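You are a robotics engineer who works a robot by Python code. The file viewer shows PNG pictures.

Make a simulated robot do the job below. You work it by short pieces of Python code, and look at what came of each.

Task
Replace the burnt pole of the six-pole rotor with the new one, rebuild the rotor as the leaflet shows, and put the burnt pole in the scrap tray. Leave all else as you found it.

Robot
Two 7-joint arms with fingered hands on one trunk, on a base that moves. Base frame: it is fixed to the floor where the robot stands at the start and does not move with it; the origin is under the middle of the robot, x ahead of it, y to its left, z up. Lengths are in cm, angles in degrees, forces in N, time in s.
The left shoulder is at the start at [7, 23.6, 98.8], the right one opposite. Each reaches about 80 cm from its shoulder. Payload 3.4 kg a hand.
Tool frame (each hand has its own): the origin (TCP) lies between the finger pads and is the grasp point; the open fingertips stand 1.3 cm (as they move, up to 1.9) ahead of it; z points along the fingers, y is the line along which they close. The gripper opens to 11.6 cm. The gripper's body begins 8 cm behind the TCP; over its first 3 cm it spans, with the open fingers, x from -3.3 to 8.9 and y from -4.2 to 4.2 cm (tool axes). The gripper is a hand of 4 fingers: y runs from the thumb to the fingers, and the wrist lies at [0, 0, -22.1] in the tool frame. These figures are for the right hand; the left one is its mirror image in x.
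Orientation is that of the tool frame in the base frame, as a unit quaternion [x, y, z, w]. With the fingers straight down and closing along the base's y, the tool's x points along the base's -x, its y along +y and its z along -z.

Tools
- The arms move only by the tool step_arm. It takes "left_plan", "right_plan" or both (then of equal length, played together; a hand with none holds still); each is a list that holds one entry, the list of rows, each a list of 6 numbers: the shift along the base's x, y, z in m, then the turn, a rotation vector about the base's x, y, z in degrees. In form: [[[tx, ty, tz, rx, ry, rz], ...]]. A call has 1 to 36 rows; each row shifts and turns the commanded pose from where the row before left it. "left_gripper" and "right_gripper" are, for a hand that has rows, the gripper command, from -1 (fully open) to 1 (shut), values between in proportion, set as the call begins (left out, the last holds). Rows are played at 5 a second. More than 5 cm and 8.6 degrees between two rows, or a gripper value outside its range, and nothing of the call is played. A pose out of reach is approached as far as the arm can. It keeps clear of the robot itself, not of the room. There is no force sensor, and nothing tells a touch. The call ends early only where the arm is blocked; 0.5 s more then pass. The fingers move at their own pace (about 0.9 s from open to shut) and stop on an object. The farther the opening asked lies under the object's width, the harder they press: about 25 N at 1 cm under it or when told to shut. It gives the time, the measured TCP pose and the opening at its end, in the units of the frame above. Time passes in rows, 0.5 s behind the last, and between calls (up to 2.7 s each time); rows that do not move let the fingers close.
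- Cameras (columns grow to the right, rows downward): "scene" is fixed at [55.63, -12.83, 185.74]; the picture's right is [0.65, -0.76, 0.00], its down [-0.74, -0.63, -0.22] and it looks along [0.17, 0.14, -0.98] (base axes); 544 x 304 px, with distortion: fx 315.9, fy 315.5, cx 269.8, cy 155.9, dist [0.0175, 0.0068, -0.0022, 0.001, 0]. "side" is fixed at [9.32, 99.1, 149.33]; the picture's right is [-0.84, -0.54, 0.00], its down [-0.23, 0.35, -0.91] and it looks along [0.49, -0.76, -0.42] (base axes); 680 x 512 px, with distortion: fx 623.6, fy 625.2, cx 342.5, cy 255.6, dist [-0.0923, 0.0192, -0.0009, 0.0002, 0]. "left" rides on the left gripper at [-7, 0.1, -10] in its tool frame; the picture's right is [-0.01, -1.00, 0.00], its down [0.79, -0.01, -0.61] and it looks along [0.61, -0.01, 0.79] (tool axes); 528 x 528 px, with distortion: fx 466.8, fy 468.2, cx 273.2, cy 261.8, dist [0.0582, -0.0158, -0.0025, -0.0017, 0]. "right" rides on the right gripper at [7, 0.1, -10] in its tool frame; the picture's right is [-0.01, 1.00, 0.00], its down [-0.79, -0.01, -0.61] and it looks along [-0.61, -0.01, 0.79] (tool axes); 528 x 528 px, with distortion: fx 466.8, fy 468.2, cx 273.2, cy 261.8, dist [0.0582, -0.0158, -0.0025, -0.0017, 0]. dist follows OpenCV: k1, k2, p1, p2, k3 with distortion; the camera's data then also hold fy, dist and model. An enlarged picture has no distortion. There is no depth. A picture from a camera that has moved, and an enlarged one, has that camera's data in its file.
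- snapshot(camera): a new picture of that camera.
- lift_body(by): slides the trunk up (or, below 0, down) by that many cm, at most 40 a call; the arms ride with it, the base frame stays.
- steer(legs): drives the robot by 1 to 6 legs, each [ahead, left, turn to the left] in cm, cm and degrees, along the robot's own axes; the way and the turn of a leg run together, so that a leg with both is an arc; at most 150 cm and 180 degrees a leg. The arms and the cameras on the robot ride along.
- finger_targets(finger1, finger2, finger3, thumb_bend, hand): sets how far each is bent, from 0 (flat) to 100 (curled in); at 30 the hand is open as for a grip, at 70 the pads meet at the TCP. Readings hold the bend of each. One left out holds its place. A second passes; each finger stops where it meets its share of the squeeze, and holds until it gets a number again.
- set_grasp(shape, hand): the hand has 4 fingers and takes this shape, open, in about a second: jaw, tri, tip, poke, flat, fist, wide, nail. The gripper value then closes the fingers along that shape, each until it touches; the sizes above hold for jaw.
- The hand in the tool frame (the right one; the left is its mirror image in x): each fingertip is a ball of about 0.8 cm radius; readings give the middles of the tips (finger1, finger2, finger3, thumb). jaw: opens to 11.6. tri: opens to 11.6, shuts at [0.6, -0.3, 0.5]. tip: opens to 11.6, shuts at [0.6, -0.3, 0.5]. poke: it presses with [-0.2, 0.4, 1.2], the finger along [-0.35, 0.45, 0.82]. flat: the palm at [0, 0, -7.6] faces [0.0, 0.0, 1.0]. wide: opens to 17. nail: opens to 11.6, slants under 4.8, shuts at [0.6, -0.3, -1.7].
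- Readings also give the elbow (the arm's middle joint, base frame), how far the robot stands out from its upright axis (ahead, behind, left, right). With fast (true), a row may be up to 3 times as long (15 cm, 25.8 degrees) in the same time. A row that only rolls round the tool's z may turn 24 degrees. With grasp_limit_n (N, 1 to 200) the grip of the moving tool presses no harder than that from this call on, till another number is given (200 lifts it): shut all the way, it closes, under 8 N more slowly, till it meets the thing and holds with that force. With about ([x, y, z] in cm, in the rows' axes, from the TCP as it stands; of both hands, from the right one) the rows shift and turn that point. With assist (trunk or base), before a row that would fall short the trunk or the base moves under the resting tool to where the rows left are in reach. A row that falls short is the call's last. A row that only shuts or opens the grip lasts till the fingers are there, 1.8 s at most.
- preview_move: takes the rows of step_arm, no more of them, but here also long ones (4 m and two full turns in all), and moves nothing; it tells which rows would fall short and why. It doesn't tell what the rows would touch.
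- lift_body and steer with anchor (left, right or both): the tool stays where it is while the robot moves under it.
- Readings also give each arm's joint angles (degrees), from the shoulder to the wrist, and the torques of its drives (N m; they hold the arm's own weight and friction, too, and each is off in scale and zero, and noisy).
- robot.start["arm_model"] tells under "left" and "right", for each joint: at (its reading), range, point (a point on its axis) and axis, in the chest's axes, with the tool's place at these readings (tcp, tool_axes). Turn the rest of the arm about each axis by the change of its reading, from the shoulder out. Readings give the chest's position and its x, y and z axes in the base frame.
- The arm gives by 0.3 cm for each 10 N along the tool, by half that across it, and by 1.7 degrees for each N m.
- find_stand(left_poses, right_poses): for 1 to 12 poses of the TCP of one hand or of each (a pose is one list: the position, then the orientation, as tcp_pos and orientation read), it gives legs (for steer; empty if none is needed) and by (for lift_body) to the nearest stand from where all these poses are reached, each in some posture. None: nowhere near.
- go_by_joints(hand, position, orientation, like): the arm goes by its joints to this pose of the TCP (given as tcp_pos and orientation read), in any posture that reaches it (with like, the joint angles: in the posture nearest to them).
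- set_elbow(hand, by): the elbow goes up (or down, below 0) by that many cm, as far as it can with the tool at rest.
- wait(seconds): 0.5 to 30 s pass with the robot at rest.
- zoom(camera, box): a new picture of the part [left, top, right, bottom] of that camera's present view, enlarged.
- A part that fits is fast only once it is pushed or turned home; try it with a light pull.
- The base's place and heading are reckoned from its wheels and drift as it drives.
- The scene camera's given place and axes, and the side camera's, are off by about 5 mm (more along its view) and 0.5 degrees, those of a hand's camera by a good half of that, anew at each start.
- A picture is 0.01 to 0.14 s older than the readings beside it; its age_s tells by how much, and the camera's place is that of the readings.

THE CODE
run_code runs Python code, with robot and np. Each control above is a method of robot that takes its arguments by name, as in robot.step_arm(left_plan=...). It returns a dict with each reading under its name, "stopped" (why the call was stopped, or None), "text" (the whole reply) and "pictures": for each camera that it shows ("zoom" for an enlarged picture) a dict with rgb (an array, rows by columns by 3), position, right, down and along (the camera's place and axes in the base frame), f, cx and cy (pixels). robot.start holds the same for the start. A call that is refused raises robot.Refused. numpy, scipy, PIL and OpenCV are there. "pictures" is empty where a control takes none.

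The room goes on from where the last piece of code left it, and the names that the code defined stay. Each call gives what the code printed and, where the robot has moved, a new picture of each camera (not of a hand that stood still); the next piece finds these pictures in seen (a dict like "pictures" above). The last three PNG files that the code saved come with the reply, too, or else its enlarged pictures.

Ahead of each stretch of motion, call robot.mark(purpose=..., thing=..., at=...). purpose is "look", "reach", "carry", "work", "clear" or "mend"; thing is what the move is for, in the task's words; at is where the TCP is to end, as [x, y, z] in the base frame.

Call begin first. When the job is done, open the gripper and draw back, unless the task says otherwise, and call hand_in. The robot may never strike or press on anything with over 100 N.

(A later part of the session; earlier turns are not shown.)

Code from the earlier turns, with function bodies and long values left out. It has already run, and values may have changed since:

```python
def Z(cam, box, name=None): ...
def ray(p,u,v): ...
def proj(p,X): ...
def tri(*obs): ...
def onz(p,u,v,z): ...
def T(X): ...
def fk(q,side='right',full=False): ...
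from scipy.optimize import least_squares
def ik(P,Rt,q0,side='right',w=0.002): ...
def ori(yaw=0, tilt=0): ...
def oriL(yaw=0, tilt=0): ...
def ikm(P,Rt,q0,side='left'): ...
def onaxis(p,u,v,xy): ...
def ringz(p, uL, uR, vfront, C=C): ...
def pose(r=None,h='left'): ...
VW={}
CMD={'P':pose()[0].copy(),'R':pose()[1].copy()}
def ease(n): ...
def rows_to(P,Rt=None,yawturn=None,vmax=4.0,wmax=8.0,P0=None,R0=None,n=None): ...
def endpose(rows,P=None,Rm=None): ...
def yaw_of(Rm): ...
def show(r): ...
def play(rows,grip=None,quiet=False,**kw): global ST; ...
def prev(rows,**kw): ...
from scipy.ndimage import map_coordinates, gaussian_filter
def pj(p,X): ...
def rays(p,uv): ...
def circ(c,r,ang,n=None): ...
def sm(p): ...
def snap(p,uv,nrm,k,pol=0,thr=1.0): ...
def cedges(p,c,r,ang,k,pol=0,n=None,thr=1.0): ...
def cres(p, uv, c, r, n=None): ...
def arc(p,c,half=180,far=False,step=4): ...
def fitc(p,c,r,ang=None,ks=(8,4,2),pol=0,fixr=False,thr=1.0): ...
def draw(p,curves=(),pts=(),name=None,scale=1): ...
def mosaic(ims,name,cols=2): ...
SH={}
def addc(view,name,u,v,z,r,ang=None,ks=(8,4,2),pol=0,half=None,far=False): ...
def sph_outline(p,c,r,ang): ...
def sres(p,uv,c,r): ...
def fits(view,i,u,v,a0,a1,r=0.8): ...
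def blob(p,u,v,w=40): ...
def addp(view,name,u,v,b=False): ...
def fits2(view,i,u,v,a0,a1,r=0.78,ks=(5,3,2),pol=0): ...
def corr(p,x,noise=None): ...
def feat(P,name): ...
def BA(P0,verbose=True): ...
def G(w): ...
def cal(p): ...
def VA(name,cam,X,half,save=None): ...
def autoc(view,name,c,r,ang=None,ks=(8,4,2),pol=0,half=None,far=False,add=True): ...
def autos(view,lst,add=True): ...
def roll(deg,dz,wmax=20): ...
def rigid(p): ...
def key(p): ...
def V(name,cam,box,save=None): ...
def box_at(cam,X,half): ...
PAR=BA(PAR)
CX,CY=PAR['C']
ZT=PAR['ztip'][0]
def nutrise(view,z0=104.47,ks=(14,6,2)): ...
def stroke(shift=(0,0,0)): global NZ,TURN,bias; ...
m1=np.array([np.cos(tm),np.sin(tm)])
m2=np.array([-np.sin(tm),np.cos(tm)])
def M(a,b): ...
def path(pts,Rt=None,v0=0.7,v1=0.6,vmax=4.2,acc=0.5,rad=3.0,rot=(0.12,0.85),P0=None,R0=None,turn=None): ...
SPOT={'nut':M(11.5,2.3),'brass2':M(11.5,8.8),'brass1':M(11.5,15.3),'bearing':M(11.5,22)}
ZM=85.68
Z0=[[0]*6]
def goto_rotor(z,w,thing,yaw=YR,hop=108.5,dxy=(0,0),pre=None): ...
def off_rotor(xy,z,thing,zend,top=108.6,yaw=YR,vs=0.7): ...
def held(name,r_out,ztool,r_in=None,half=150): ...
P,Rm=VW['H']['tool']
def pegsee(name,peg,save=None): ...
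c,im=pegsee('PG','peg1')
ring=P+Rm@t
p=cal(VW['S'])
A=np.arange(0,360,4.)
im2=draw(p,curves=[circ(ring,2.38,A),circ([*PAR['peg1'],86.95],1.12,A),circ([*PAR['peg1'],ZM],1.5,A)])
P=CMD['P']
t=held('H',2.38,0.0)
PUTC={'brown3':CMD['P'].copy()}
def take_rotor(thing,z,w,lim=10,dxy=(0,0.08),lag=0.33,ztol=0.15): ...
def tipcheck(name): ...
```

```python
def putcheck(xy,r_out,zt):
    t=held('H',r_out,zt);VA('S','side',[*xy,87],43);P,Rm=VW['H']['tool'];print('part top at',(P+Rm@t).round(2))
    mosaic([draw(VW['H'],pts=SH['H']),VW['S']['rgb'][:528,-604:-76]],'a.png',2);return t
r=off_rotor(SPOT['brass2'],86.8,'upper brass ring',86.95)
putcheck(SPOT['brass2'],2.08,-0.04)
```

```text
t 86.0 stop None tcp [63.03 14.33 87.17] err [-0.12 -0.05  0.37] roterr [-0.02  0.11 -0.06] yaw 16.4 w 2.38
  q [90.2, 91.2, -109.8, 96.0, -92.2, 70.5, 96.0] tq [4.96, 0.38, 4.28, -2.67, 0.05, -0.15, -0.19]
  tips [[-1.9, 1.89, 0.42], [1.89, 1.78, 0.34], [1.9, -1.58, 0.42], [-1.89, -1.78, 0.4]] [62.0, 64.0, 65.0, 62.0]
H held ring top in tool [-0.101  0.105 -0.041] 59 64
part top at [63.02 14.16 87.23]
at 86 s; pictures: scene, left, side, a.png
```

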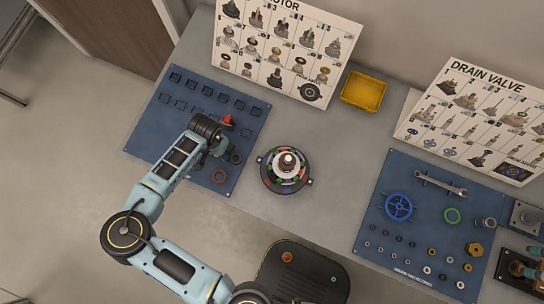

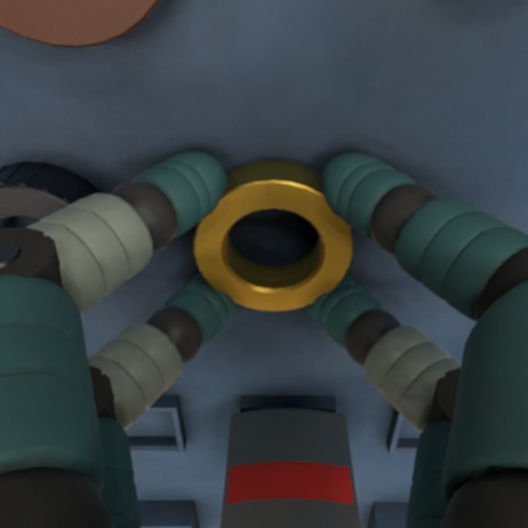

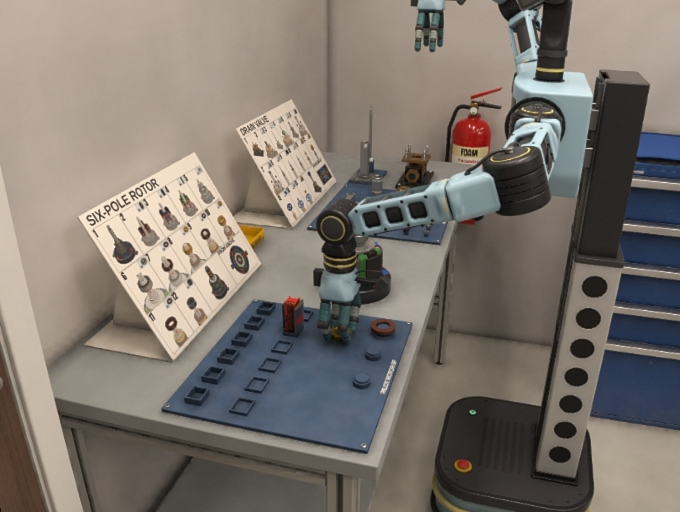

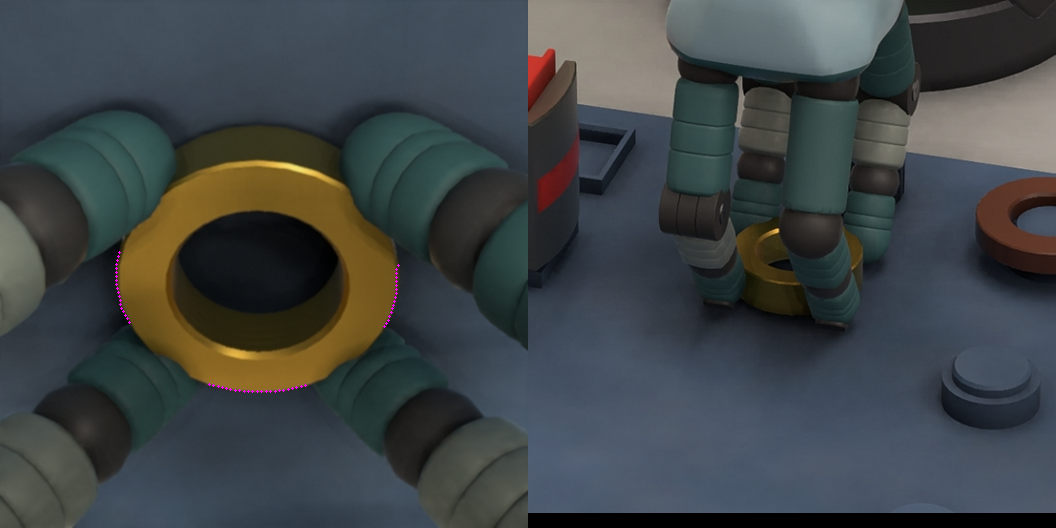

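```python
play(rows_to(CMD['P']+[0,0,-0.28],n=1))
PUTC['brass2']=CMD['P'].copy()
TG=take_rotor('middle brown ring',101.15,5.4,dxy=(-0.04,0.02),lag=0.28)
```

```text
t 86.6 stop None tcp [63.04 14.31 87.15] err [-0.11 -0.07  0.63] roterr [ 0.13 -0.1   0.05] yaw 16.6 w 2.39
  q [90.0, 91.1, -109.8, 95.8, -92.2, 70.2, 95.9] tq [2.93, -0.61, 2.06, -2.32, 0.14, -0.18, -0.15]
  tips [[-1.9, 1.89, 0.42], [1.89, 1.73, 0.42], [1.9, -1.58, 0.42], [-1.89, -1.78, 0.4]] [62.0, 64.0, 64.0, 62.0]
t 91.4 stop None tcp [ 71.93  -6.22 101.06] err [-0.14 -0.23  0.19] roterr [-0.03  0.23 -0.06] yaw 16.4 w 5.39
  q [96.4, 73.3, -92.1, 119.1, -86.4, 92.8, 136.6] tq [7.7, -0.62, 4.7, -2.29, 0.05, -0.22, -0.15]
  tips [[-1.9, 3.42, 0.5], [1.9, 3.37, 0.51], [1.89, -3.53, 0.52], [-1.83, -3.51, 0.51]] [51.0, 52.0, 52.0, 51.0]
T tip [ 72.15  -6.   104.75] 51 0.44 by size [ 72.21  -5.99 104.71] -> true tcp [ 71.89  -6.14 101.06] avg read [ 71.99  -6.12 101.02]
off [0.22 0.14 0.09]
t 93.4 stop None tcp [ 72.2   -6.02 101.15] err [-0.09 -0.17  0.19] roterr [-0.03  0.23 -0.06] yaw 16.4 w 3.12
  q [96.5, 72.9, -91.9, 118.3, -86.3, 93.0, 136.1] tq [8.21, -0.72, 4.85, -2.49, 0.08, -0.16, -0.13]
  tips [[-1.9, 2.55, 0.46], [1.88, 2.28, 0.36], [1.94, -2.23, 0.34], [-1.81, -2.23, 0.41]] [58.0, 60.0, 61.0, 59.0]
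T tip [ 72.11  -6.04 104.75] 60 0.49 by size [ 72.16  -6.02 104.71] -> true tcp [ 72.18  -5.93 101.2 ] avg read [ 72.22  -5.95 101.16]
at 93 s; pictures: scene, left, side, a.png
```

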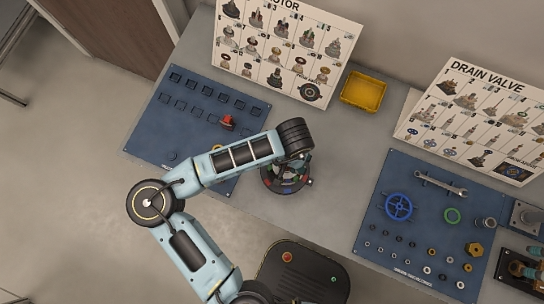

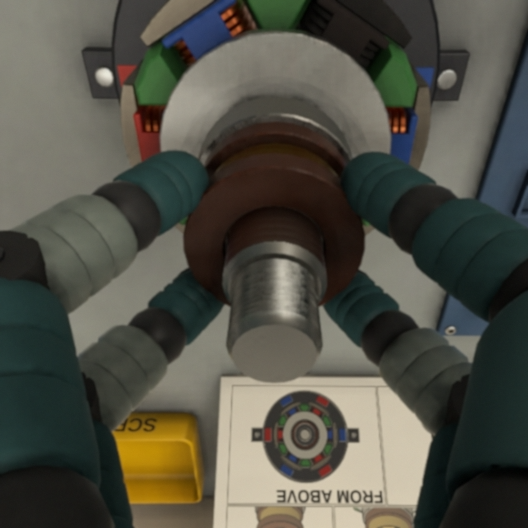

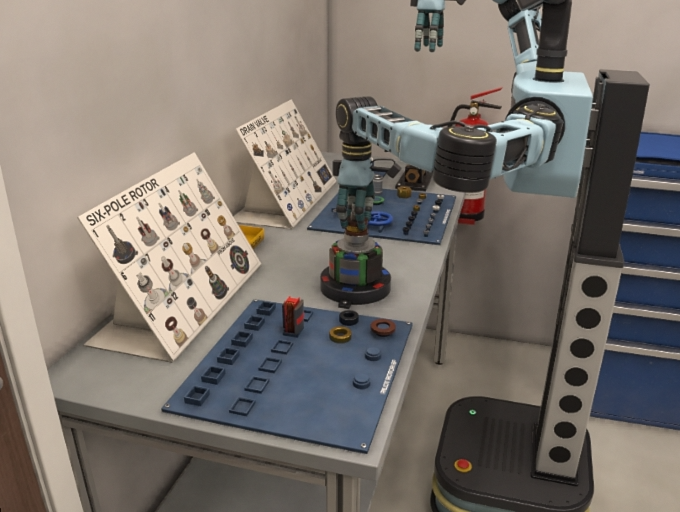

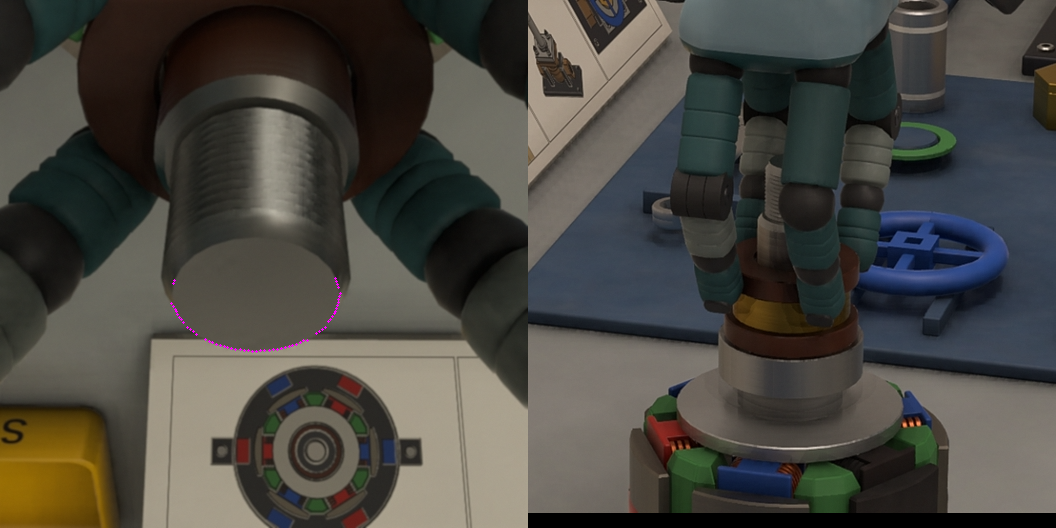

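```python
def overpeg(peg):
    t=held('H',2.38,0.05);P,Rm=VW['H']['tool'];ring=P+Rm@t
    c=np.array([*PAR[peg],ZM]);VA('PG','left',c+[0,0,1.2],70);p=cal(VW['PG']);A=np.arange(0,360,4.)
    # joint fit of the peg's three visible arcs
    q=dict(p);q.pop('_s',None);x=np.array(PAR[peg]);spec=[(1.5,86.5,62,False),(1.2,86.5,35,False),(1.12,86.95,25,True)]
    best=[];im=sm(q).mean(2);gy,gx=np.gradient(gaussian_filter(im,1.5))
    def score(x):
        s=0
        for r_,z,h,far in spec:
            cc=np.array([*x,z]);uv=pj(q,circ(cc,r_,arc(q,cc,h,far,2)));n=uv-pj(q,cc);n/=np.linalg.norm(n,axis=1)[:,None]
            g=map_coordinates(gx,uv.T[::-1],order=1)*n[:,0]+map_coordinates(gy,uv.T[::-1],order=1)*n[:,1];s+=np.minimum(np.abs(g),0.8).sum()
        return s
    g=np.arange(-0.35,0.351,0.02);S=np.array([[score(x+[a,b]) for b in g] for a in g]);i,j=np.unravel_index(S.argmax(),S.shape);x=x+[g[i],g[j]]
    print('peg',x.round(2),'ring',ring.round(2),'corr',(x-ring[:2]).round(2))
    q['rgb']=np.clip(p['rgb']*1.7,0,255).astype(np.uint8)
    VA('S','side',[*PAR[peg],88.5],43);s=cal(VW['S'])
    mosaic([draw(q,curves=[circ([*x,86.5],1.5,A),circ([*x,86.95],1.12,A)]),draw(s,curves=[circ(ring,2.38,A),circ([*x,86.95],1.12,A)])[:528,-604:-76],draw(VW['H'],pts=SH['H'])],'a.png',2)
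    return x-ring[:2],t
r=off_rotor(PAR['peg2']+[0.1,0.1],91.0,'middle brown ring',87.3);print(r['left_elbow'])
d,t=overpeg('peg2')
```

```text
t 97.5 stop None tcp [54.77 16.3  91.26] err [-0.11 -0.12  0.26] roterr [-0.15  0.21 -0.06] yaw 16.4 w 3.0
  q [96.3, 109.1, -106.6, 104.1, -94.7, 80.3, 86.5] tq [1.88, -0.7, 4.99, -1.95, 0.0, -0.22, -0.15]
  tips [[-1.97, 2.35, 0.56], [1.89, 2.16, 0.44], [1.9, -2.06, 0.41], [-1.81, -2.23, 0.41]] [59.0, 61.0, 61.0, 59.0]
[27.55, 3.02, 119.03]
H held ring top in tool [-0.111  0.067  0.02 ] 65 65
peg [55.03 16.53] ring [54.72 16.24 91.16] corr [0.31 0.29]
at 97 s; pictures: scene, left, side, a.png
```

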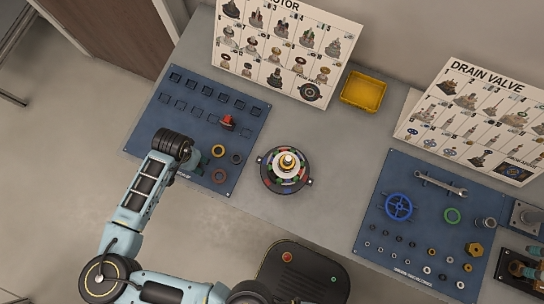

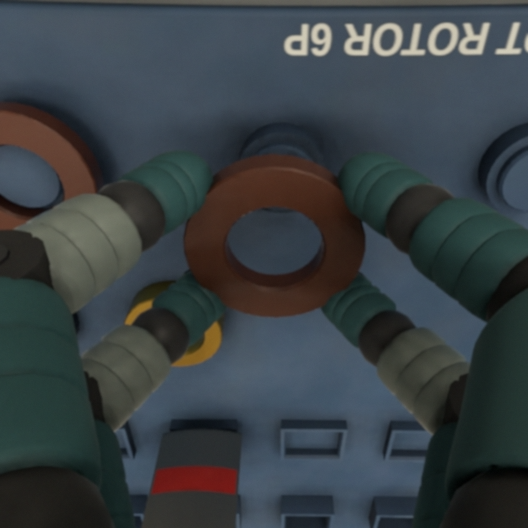

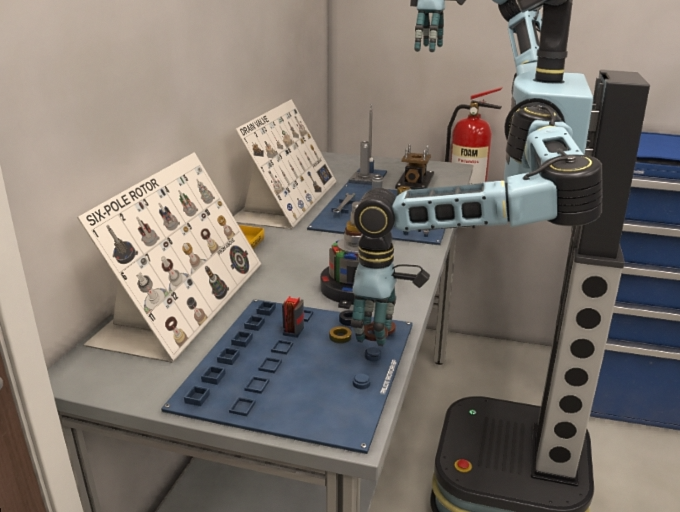

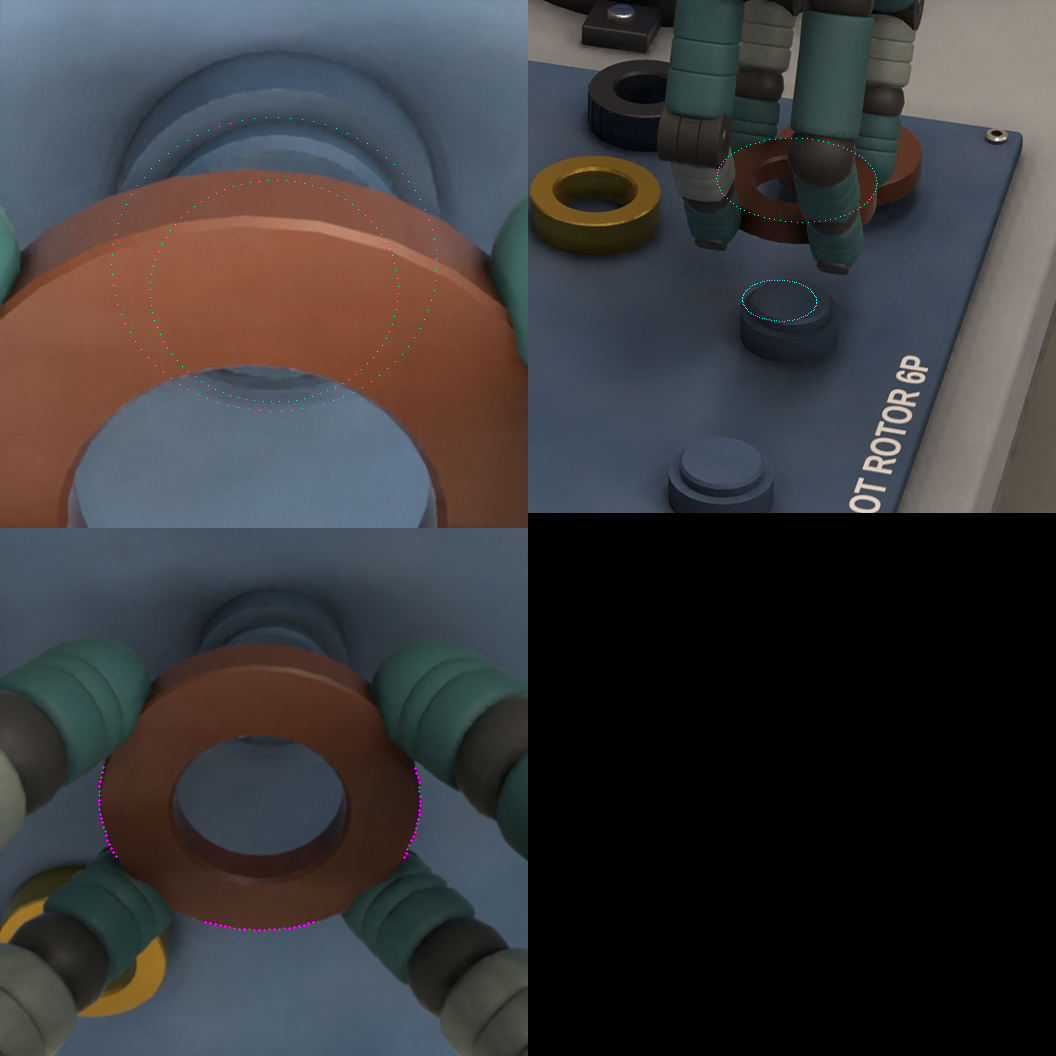

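```python
def overpeg(peg):
    t=held('H',2.38,0.05);P,Rm=VW['H']['tool'];ring=P+Rm@t
    c=np.array([*PAR[peg],ZM]);VA('PG','left',c+[0,0,1.2],70);p=cal(VW['PG']);A=np.arange(0,360,4.)
    q=dict(p);q.pop('_s',None);x=np.array(PAR[peg]);spec=[(1.5,85.7,55,False,1),(1.5,86.5,50,False,-1),(1.2,86.5,35,False,1),(1.5,86.5,20,True,1)]
    im=sm(q).mean(2);gy,gx=np.gradient(gaussian_filter(im,2))
    def score(x):
        s=0
        for r_,z,h,far,pol in spec:
            cc=np.array([*x,z]);uv=pj(q,circ(cc,r_,arc(q,cc,h,far,2)));n=uv-pj(q,cc);n/=np.linalg.norm(n,axis=1)[:,None]
            g=map_coordinates(gx,uv.T[::-1],order=1)*n[:,0]+map_coordinates(gy,uv.T[::-1],order=1)*n[:,1];s+=np.clip(pol*g,-1.5,1.5).sum()
        return s
    g=np.arange(-0.35,0.351,0.02);S=np.array([[score(x+[a,b]) for b in g] for a in g]);i,j=np.unravel_index(S.argmax(),S.shape);x=x+[g[i],g[j]]
    print('peg',x.round(2),'ring',ring.round(2),'corr',(x-ring[:2]).round(2))
    q['rgb']=np.clip(p['rgb']*1.7,0,255).astype(np.uint8)
    VA('S','side',[*PAR[peg],88.5],43);s=cal(VW['S'])
    mosaic([draw(q,curves=[circ([*x,86.5],1.5,A),circ([*x,86.95],1.12,A)]),draw(s,curves=[circ(ring,2.38,A),circ([*x,86.95],1.12,A)])[:528,-604:-76]],'a.png',2)
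    return x-ring[:2],t
d,t=overpeg('peg2')
```

```text
H held ring top in tool [-0.111  0.067  0.02 ] 65 65
peg [54.71 16.49] ring [54.72 16.24 91.16] corr [-0.01  0.25]
at 97 s; pictures: a.png
```

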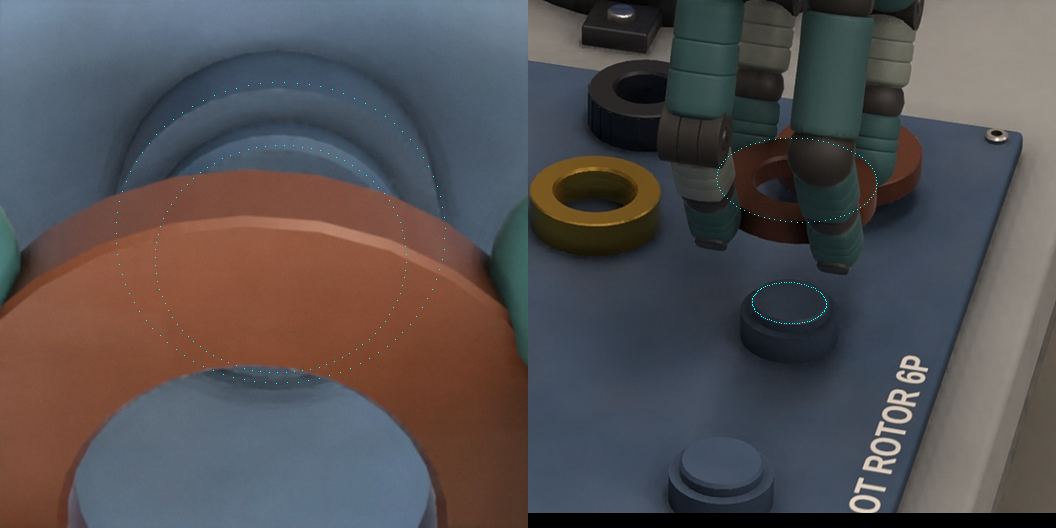

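```python
def lower(d,z,v0=1.0,v1=0.3):
    P=CMD['P'];x,y=P[0]+d[0],P[1]+d[1]
    return play(path([[x,y,P[2]-min(1.5,0.4*(P[2]-z))],[x,y,z]],v0=v0,v1=v1,acc=0.3,rad=0.5))
r=lower((0.02,0.18),87.15)
putcheck(PAR['peg2'],2.38,0.02)
```

```text
t 99.0 stop None tcp [54.71 16.43 87.34] err [-0.19 -0.17  0.19] roterr [-0.03  0.23  0.05] yaw 16.6 w 3.0
  q [97.5, 106.8, -114.8, 101.2, -95.9, 73.3, 86.5] tq [1.35, -1.42, 3.56, -1.6, 0.23, -0.16, -0.12]
  tips [[-1.97, 2.35, 0.56], [1.89, 2.16, 0.44], [1.9, -2.06, 0.41], [-1.81, -2.23, 0.41]] [59.0, 61.0, 61.0, 59.0]
H held ring top in tool [-0.058  0.045  0.04 ] 63 65
part top at [54.77 16.4  87.39]
at 99 s; pictures: scene, left, side, a.png
```

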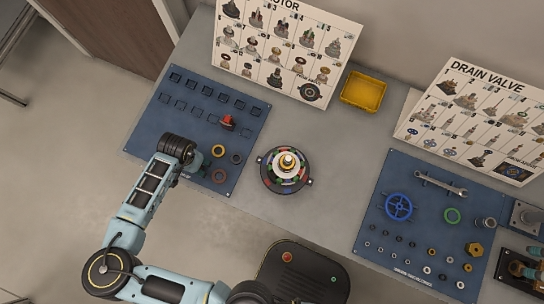

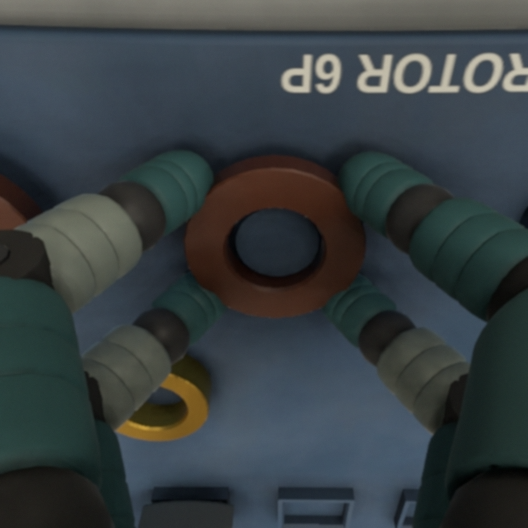

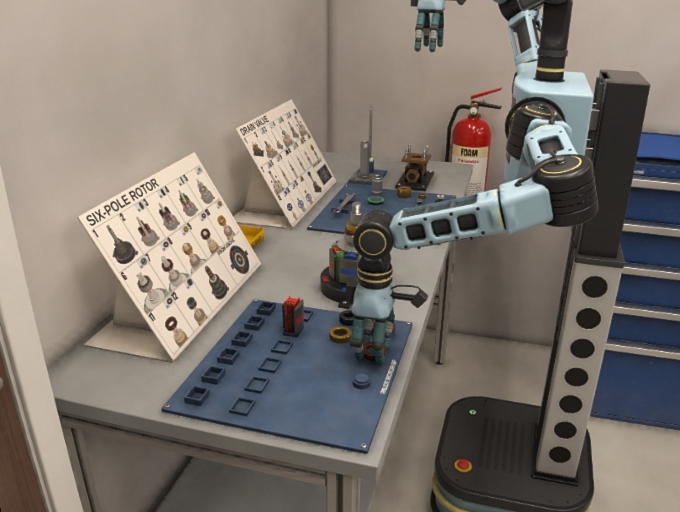

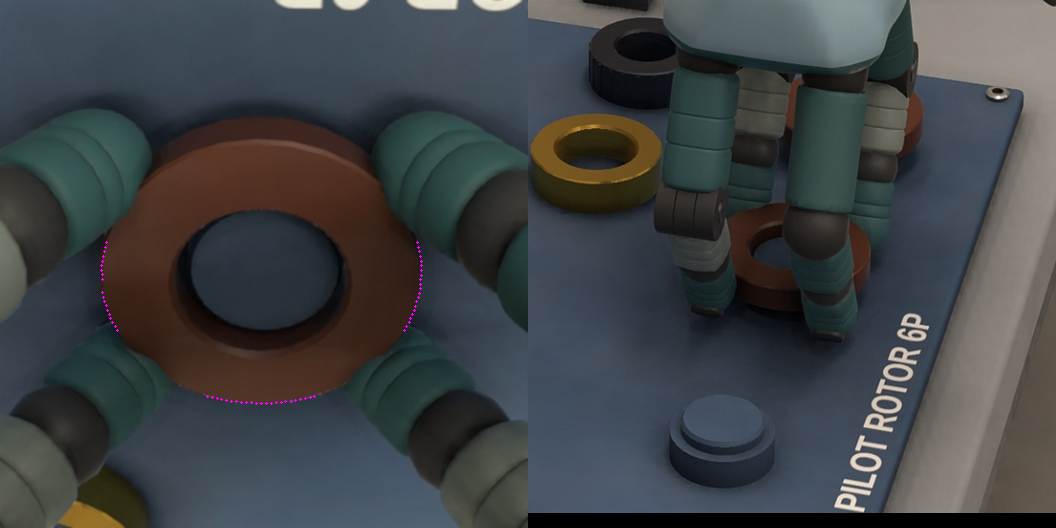

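```python
PUTC['brown2']=CMD['P'].copy()
TG=take_rotor('lower brass ring',100.42,5.2,dxy=(0.05,0.1),lag=0.2)
```

```text
t 103.8 stop None tcp [ 72.14  -5.92 100.5 ] err [-0.02 -0.01  0.28] roterr [0.23 0.03 0.05] yaw 16.6 w 5.22
  q [99.2, 73.1, -95.9, 118.7, -86.4, 91.3, 136.4] tq [7.52, -1.6, 4.59, -2.29, 0.01, -0.2, -0.12]
  tips [[-1.86, 3.37, 0.56], [1.85, 3.38, 0.41], [1.88, -3.4, 0.42], [-1.75, -3.4, 0.5]] [52.0, 52.0, 52.0, 52.0]
T tip [ 72.08  -5.96 104.75] 61 0.43 by size [ 72.12  -5.95 104.73] -> true tcp [ 72.14  -5.99 100.52] avg read [ 72.14  -5.94 100.5 ]
off [-0.03 -0.01 -0.1 ]
t 105.7 stop None tcp [ 72.14  -5.94 100.47] err [-0.02 -0.03  0.25] roterr [0.23 0.03 0.05] yaw 16.6 w 2.39
  q [99.1, 73.1, -95.9, 118.8, -86.5, 91.2, 136.4] tq [8.7, -0.67, 4.96, -2.53, 0.07, -0.28, -0.16]
  tips [[-1.92, 1.93, 0.37], [1.88, 1.8, 0.42], [1.87, -1.97, 0.41], [-1.86, -1.89, 0.36]] [63.0, 63.0, 63.0, 62.0]
T tip [ 72.1   -5.95 104.75] 59 0.4 by size [ 72.11  -5.95 104.74] -> true tcp [ 72.14  -6.02 100.48] avg read [ 72.14  -5.96 100.47]
at 106 s; pictures: scene, left, side, a.png
```

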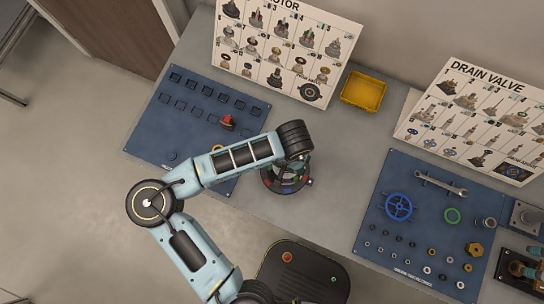

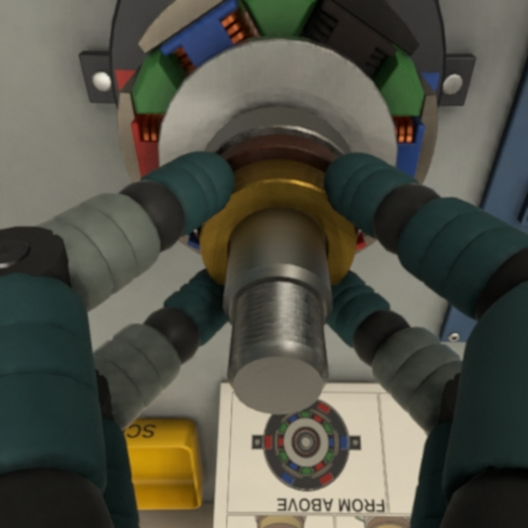

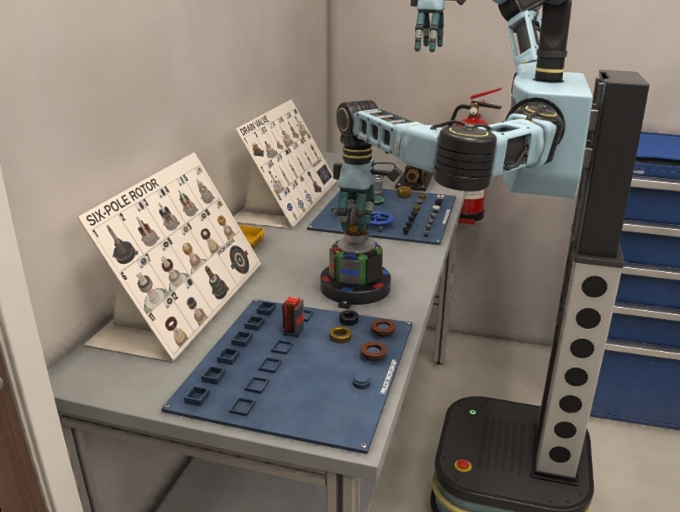

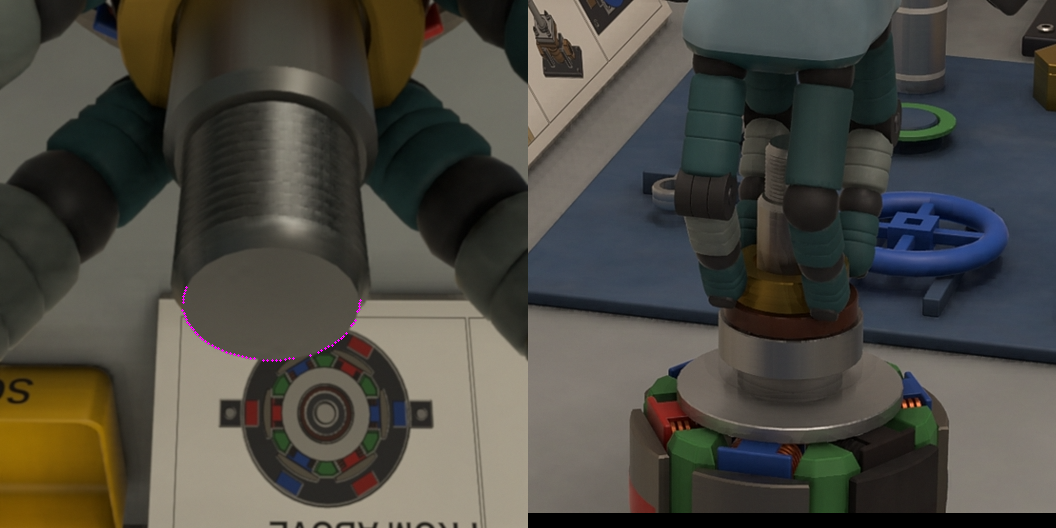

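```python
r=off_rotor(SPOT['brass1'],86.9,'lower brass ring',87.2)
putcheck(SPOT['brass1'],2.08,0.2)
```

```text
t 110.2 stop None tcp [61.24 20.64 87.14] err [-0.07  0.02  0.24] roterr [ 0.13 -0.1   0.05] yaw 16.6 w 2.47
  q [79.6, 89.9, -99.6, 81.9, -87.1, 70.0, 82.4] tq [4.38, 1.79, 3.63, -3.13, 0.02, 0.01, -0.2]
  tips [[-1.91, 1.84, 0.35], [1.93, 1.76, 0.4], [1.95, -1.8, 0.34], [-1.93, -1.81, 0.44]] [63.0, 64.0, 63.0, 61.0]
H held ring top in tool [-0.055 -0.026  0.098] 65 65
part top at [61.22 20.71 87.  ]
at 110 s; pictures: scene, left, side, a.png
```

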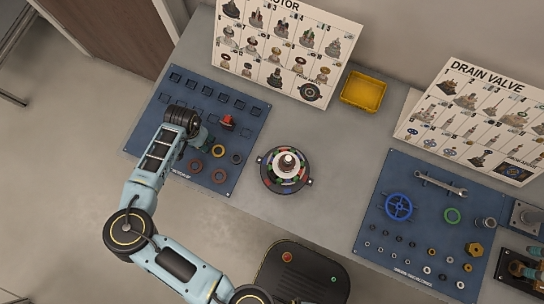

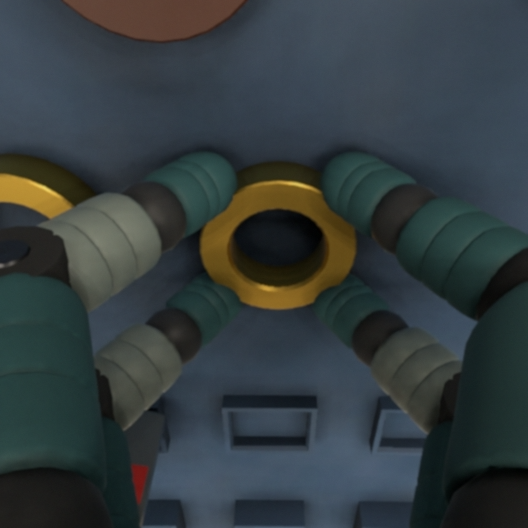

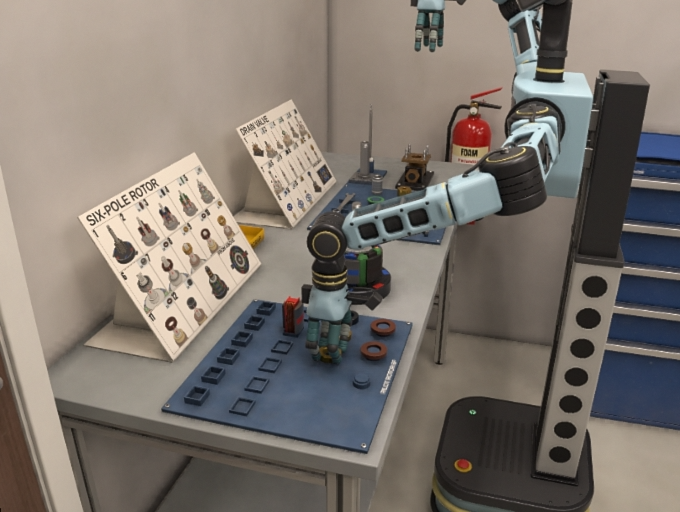

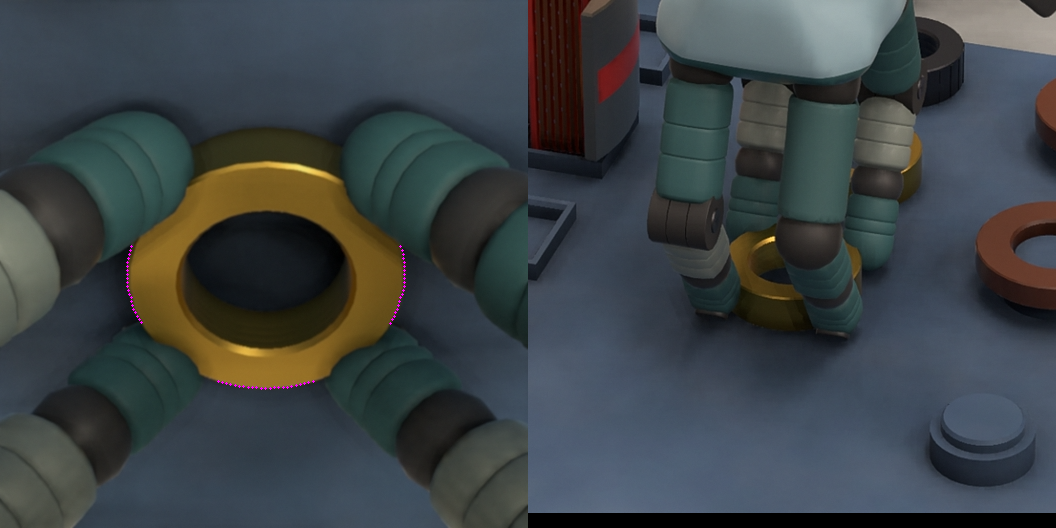

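```python
PUTC['brass1']=CMD['P'].copy()
TG=take_rotor('lowest brown ring',99.35,5.6,dxy=(0.08,0.14),lag=0.22,ztol=0.12)
```

```text
t 115.9 stop None tcp [71.88 -6.13 99.18] err [-0.31 -0.26  0.05] roterr [0.23 0.03 0.05] yaw 16.6 w 5.57
  q [84.1, 73.5, -82.6, 119.4, -90.7, 92.3, 136.5] tq [7.68, 0.68, 4.72, -2.11, 0.01, -0.23, -0.19]
  tips [[-1.89, 3.66, 0.52], [1.9, 3.54, 0.5], [1.9, -3.59, 0.44], [-1.87, -3.53, 0.59]] [51.0, 51.0, 51.0, 51.0]
T tip [ 72.09  -6.05 104.75] 60 0.47 by size [ 72.12  -6.04 104.74] -> true tcp [71.95 -6.03 99.18] avg read [71.95 -6.07 99.17]
off [0.17 0.03 0.17]
t 118.3 stop None tcp [72.3  -5.91 99.34] err [-0.06 -0.07  0.04] roterr [0.23 0.03 0.05] yaw 16.6 w 3.2
  q [84.3, 72.9, -82.4, 118.6, -90.6, 92.6, 136.4] tq [8.02, 0.79, 4.76, -2.43, 0.07, -0.16, -0.18]
  tips [[-1.89, 2.26, 0.41], [1.96, 2.0, 0.53], [1.92, -2.2, 0.4], [-1.91, -2.53, 0.55]] [60.0, 62.0, 60.0, 58.0]
T tip [ 72.07  -5.95 104.75] 48 0.49 by size [ 72.09  -5.95 104.74] -> true tcp [72.35 -6.02 99.31] avg read [72.32 -5.96 99.3 ]
at 118 s; pictures: scene, left, side, a.png
```

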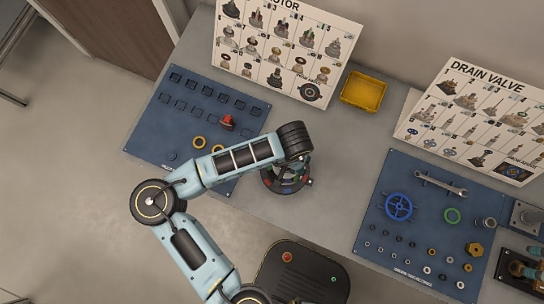

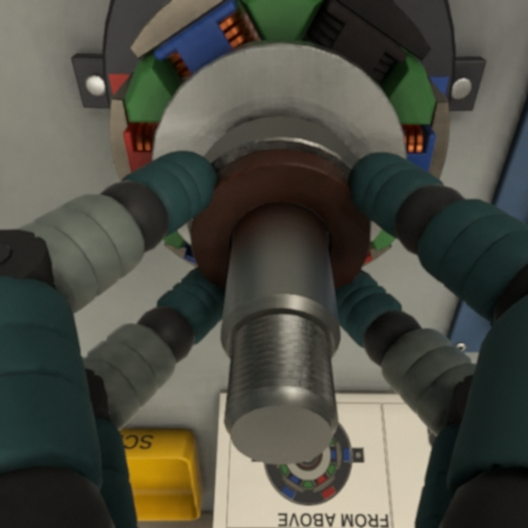

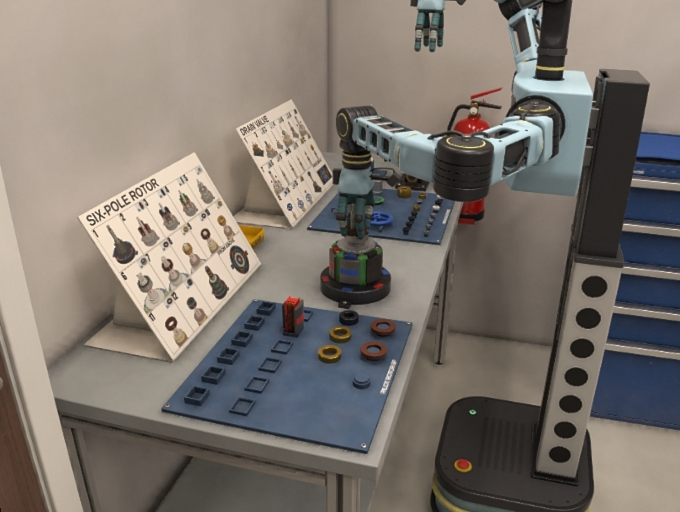

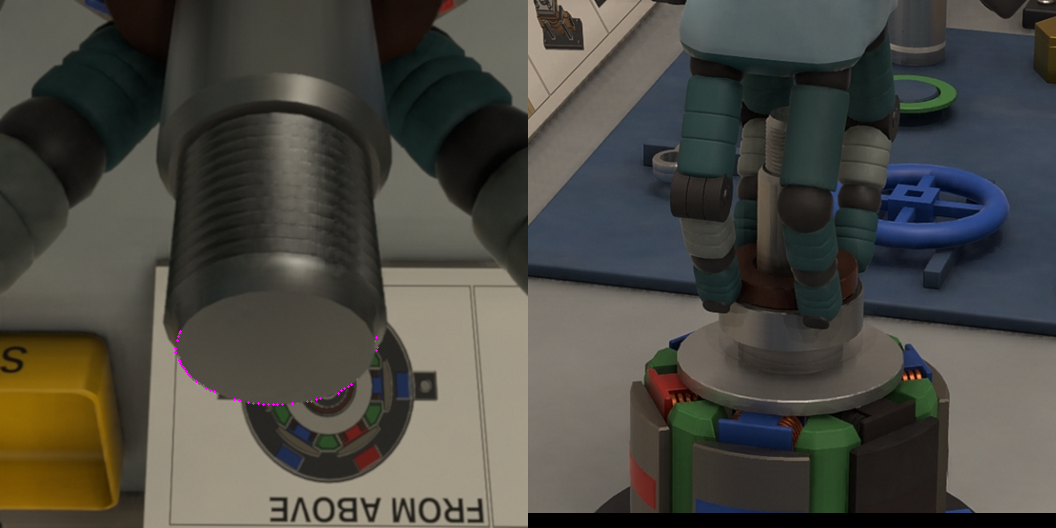

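```python
P=CMD['P'];robot.mark(purpose='carry',thing='lowest brown ring',at=[*PAR['peg3'],87.5])
r=play(path([[P[0]-0.05,P[1],105.2]],v0=0.5,v1=1.2,acc=0.3))
t=held('H',2.38,0.3);VA('S','side',[CX,CY,102.5],43)
mosaic([draw(VW['H'],pts=SH['H']),VW['S']['rgb'][:528,-604:-76]],'a.png',2)
```

```text
t 120.2 stop None tcp [ 72.38  -5.95 105.31] err [ 0.07 -0.11  0.11] roterr [ 0.24 -0.08  0.05] yaw 16.6 w 3.18
  q [89.5, 71.6, -77.2, 116.9, -84.7, 101.0, 136.7] tq [8.69, -0.46, 4.89, -2.97, 0.1, -0.12, -0.14]
  tips [[-1.92, 2.26, 0.49], [1.96, 2.0, 0.53], [1.92, -2.2, 0.4], [-1.91, -2.53, 0.55]] [60.0, 62.0, 60.0, 58.0]
H held ring top in tool [-0.178 -0.09   0.248] 65 65
at 120 s; pictures: scene, left, side, a.png
```

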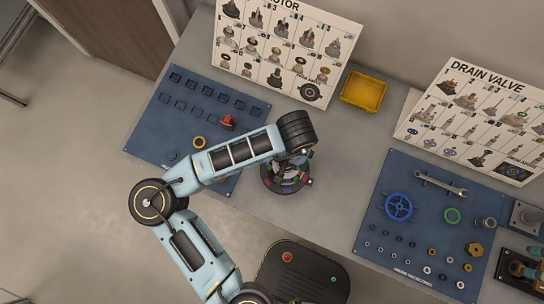

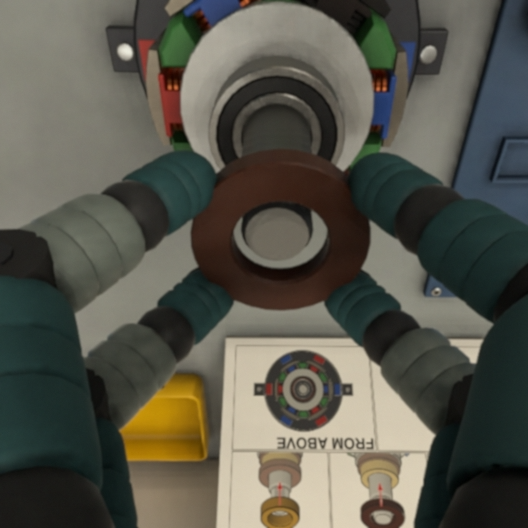

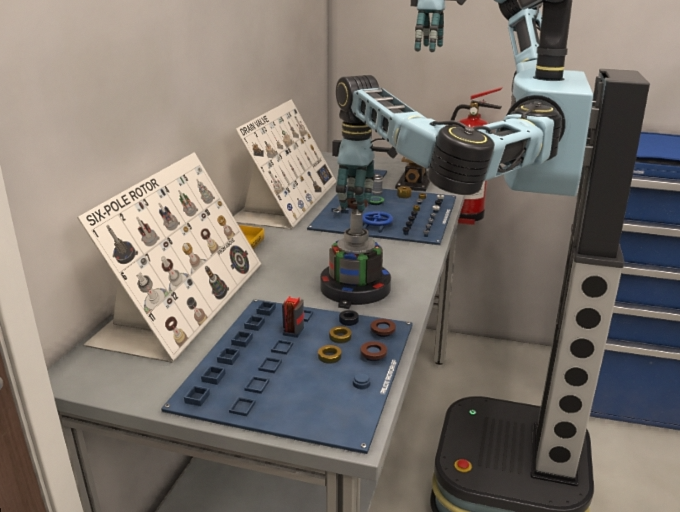

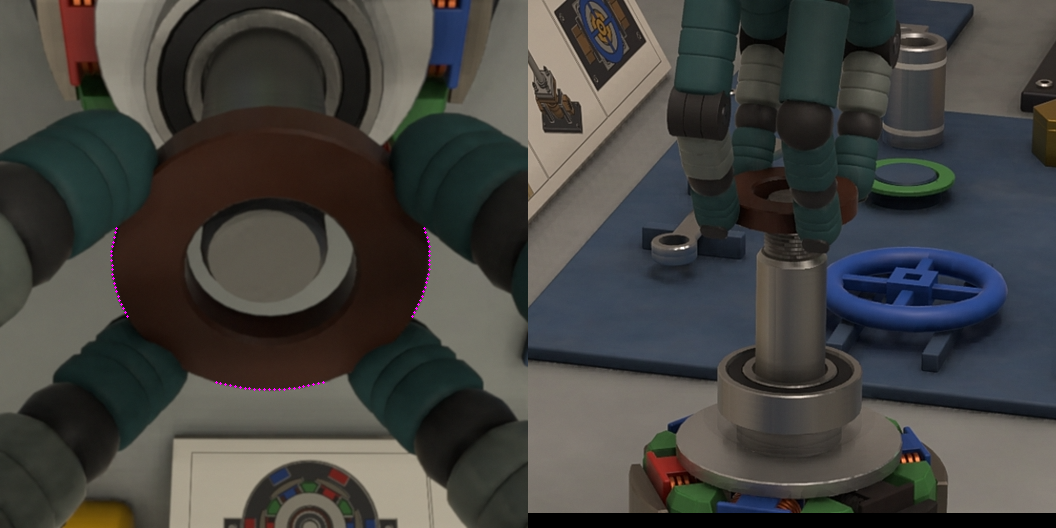

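```python
PAR['peg3']=np.array([52.32,24.58]);xy=PAR['peg3']+0.18*m1-0.09*m2+[0.12,0.1]
r=off_rotor(xy,91.2,'lowest brown ring',87.5,vs=1.0);print(r['left_elbow'])
_held=held
def held(name,r_out,ztool,**k): return _held(name,r_out,HZ if HZ is not None else ztool,**k)
HZ=0.25;d,t=overpeg('peg3');HZ=None
```

```text
t 124.3 stop None tcp [52.41 24.62 91.41] err [-0.23 -0.02  0.21] roterr [0.11 0.02 0.05] yaw 16.6 w 3.26
  q [79.0, 102.8, -93.9, 82.5, -85.6, 75.7, 69.9] tq [2.53, 2.17, 4.46, -2.5, 0.08, -0.25, -0.16]
  tips [[-1.92, 2.22, 0.35], [1.86, 1.92, 0.42], [1.92, -2.2, 0.4], [-1.87, -2.46, 0.36]] [60.0, 62.0, 60.0, 57.0]
[30.53, 4.66, 120.89]
H held ring top in tool [-0.192 -0.129  0.208] 65 65
peg [52.27 24.59] ring [52.21 24.74 91.25] corr [ 0.06 -0.15]
at 124 s; pictures: scene, left, side, a.png
```

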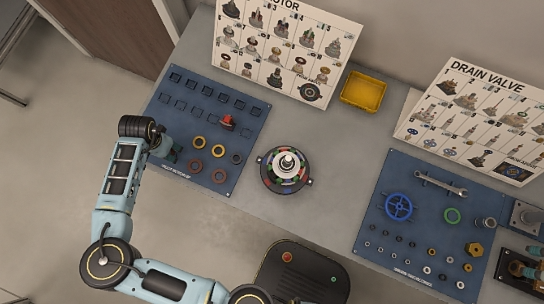

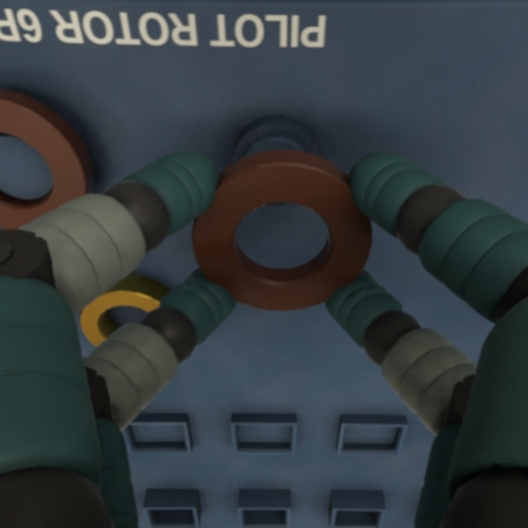

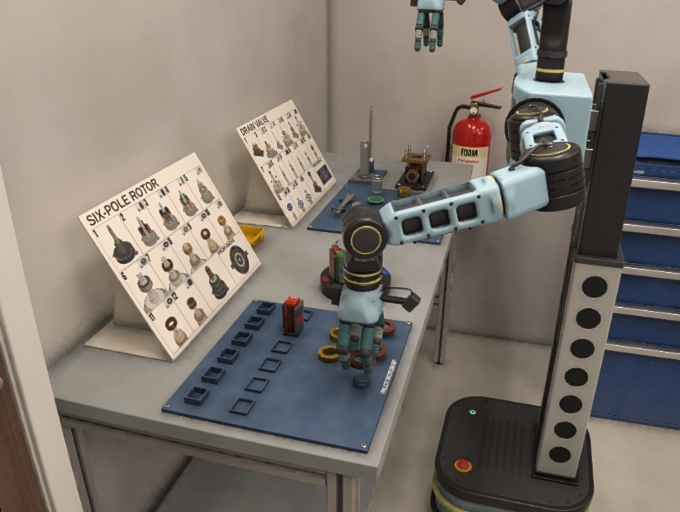

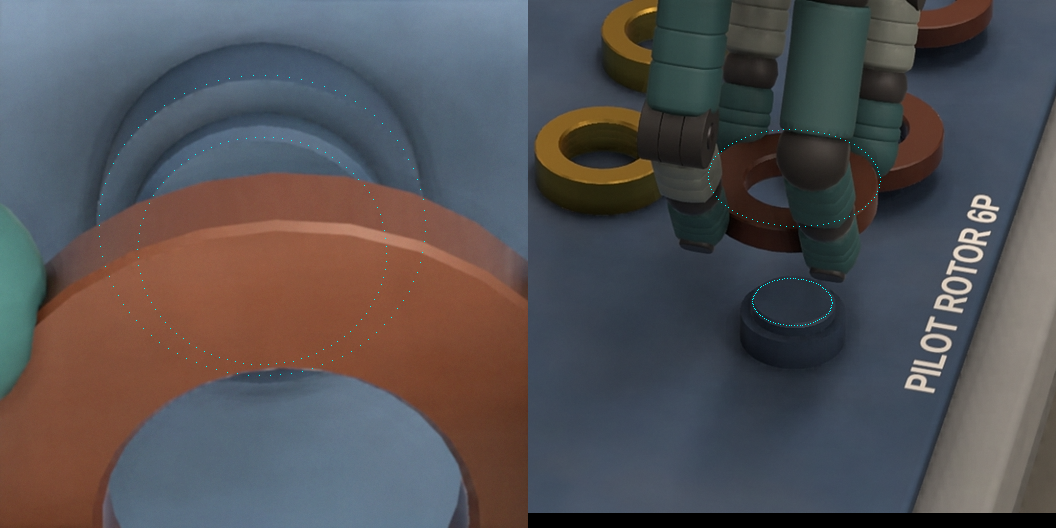

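```python
r=lower((0.09,-0.15),87.33)
putcheck(PAR['peg3'],2.38,0.22)
```

```text
t 126.2 stop None tcp [52.61 24.38 87.54] err [-0.12 -0.11  0.21] roterr [0.23 0.03 0.05] yaw 16.6 w 3.3
  q [75.9, 100.2, -98.1, 80.7, -83.8, 68.6, 70.0] tq [3.13, 0.99, 4.1, -2.09, 0.65, -0.67, -0.16]
  tips [[-1.92, 2.22, 0.35], [1.86, 1.92, 0.42], [1.92, -2.2, 0.4], [-1.87, -2.46, 0.36]] [60.0, 63.0, 60.0, 57.0]
H held ring top in tool [-0.191 -0.152  0.153] 59 64
part top at [52.37 24.55 87.38]
at 126 s; pictures: scene, left, side, a.png
```

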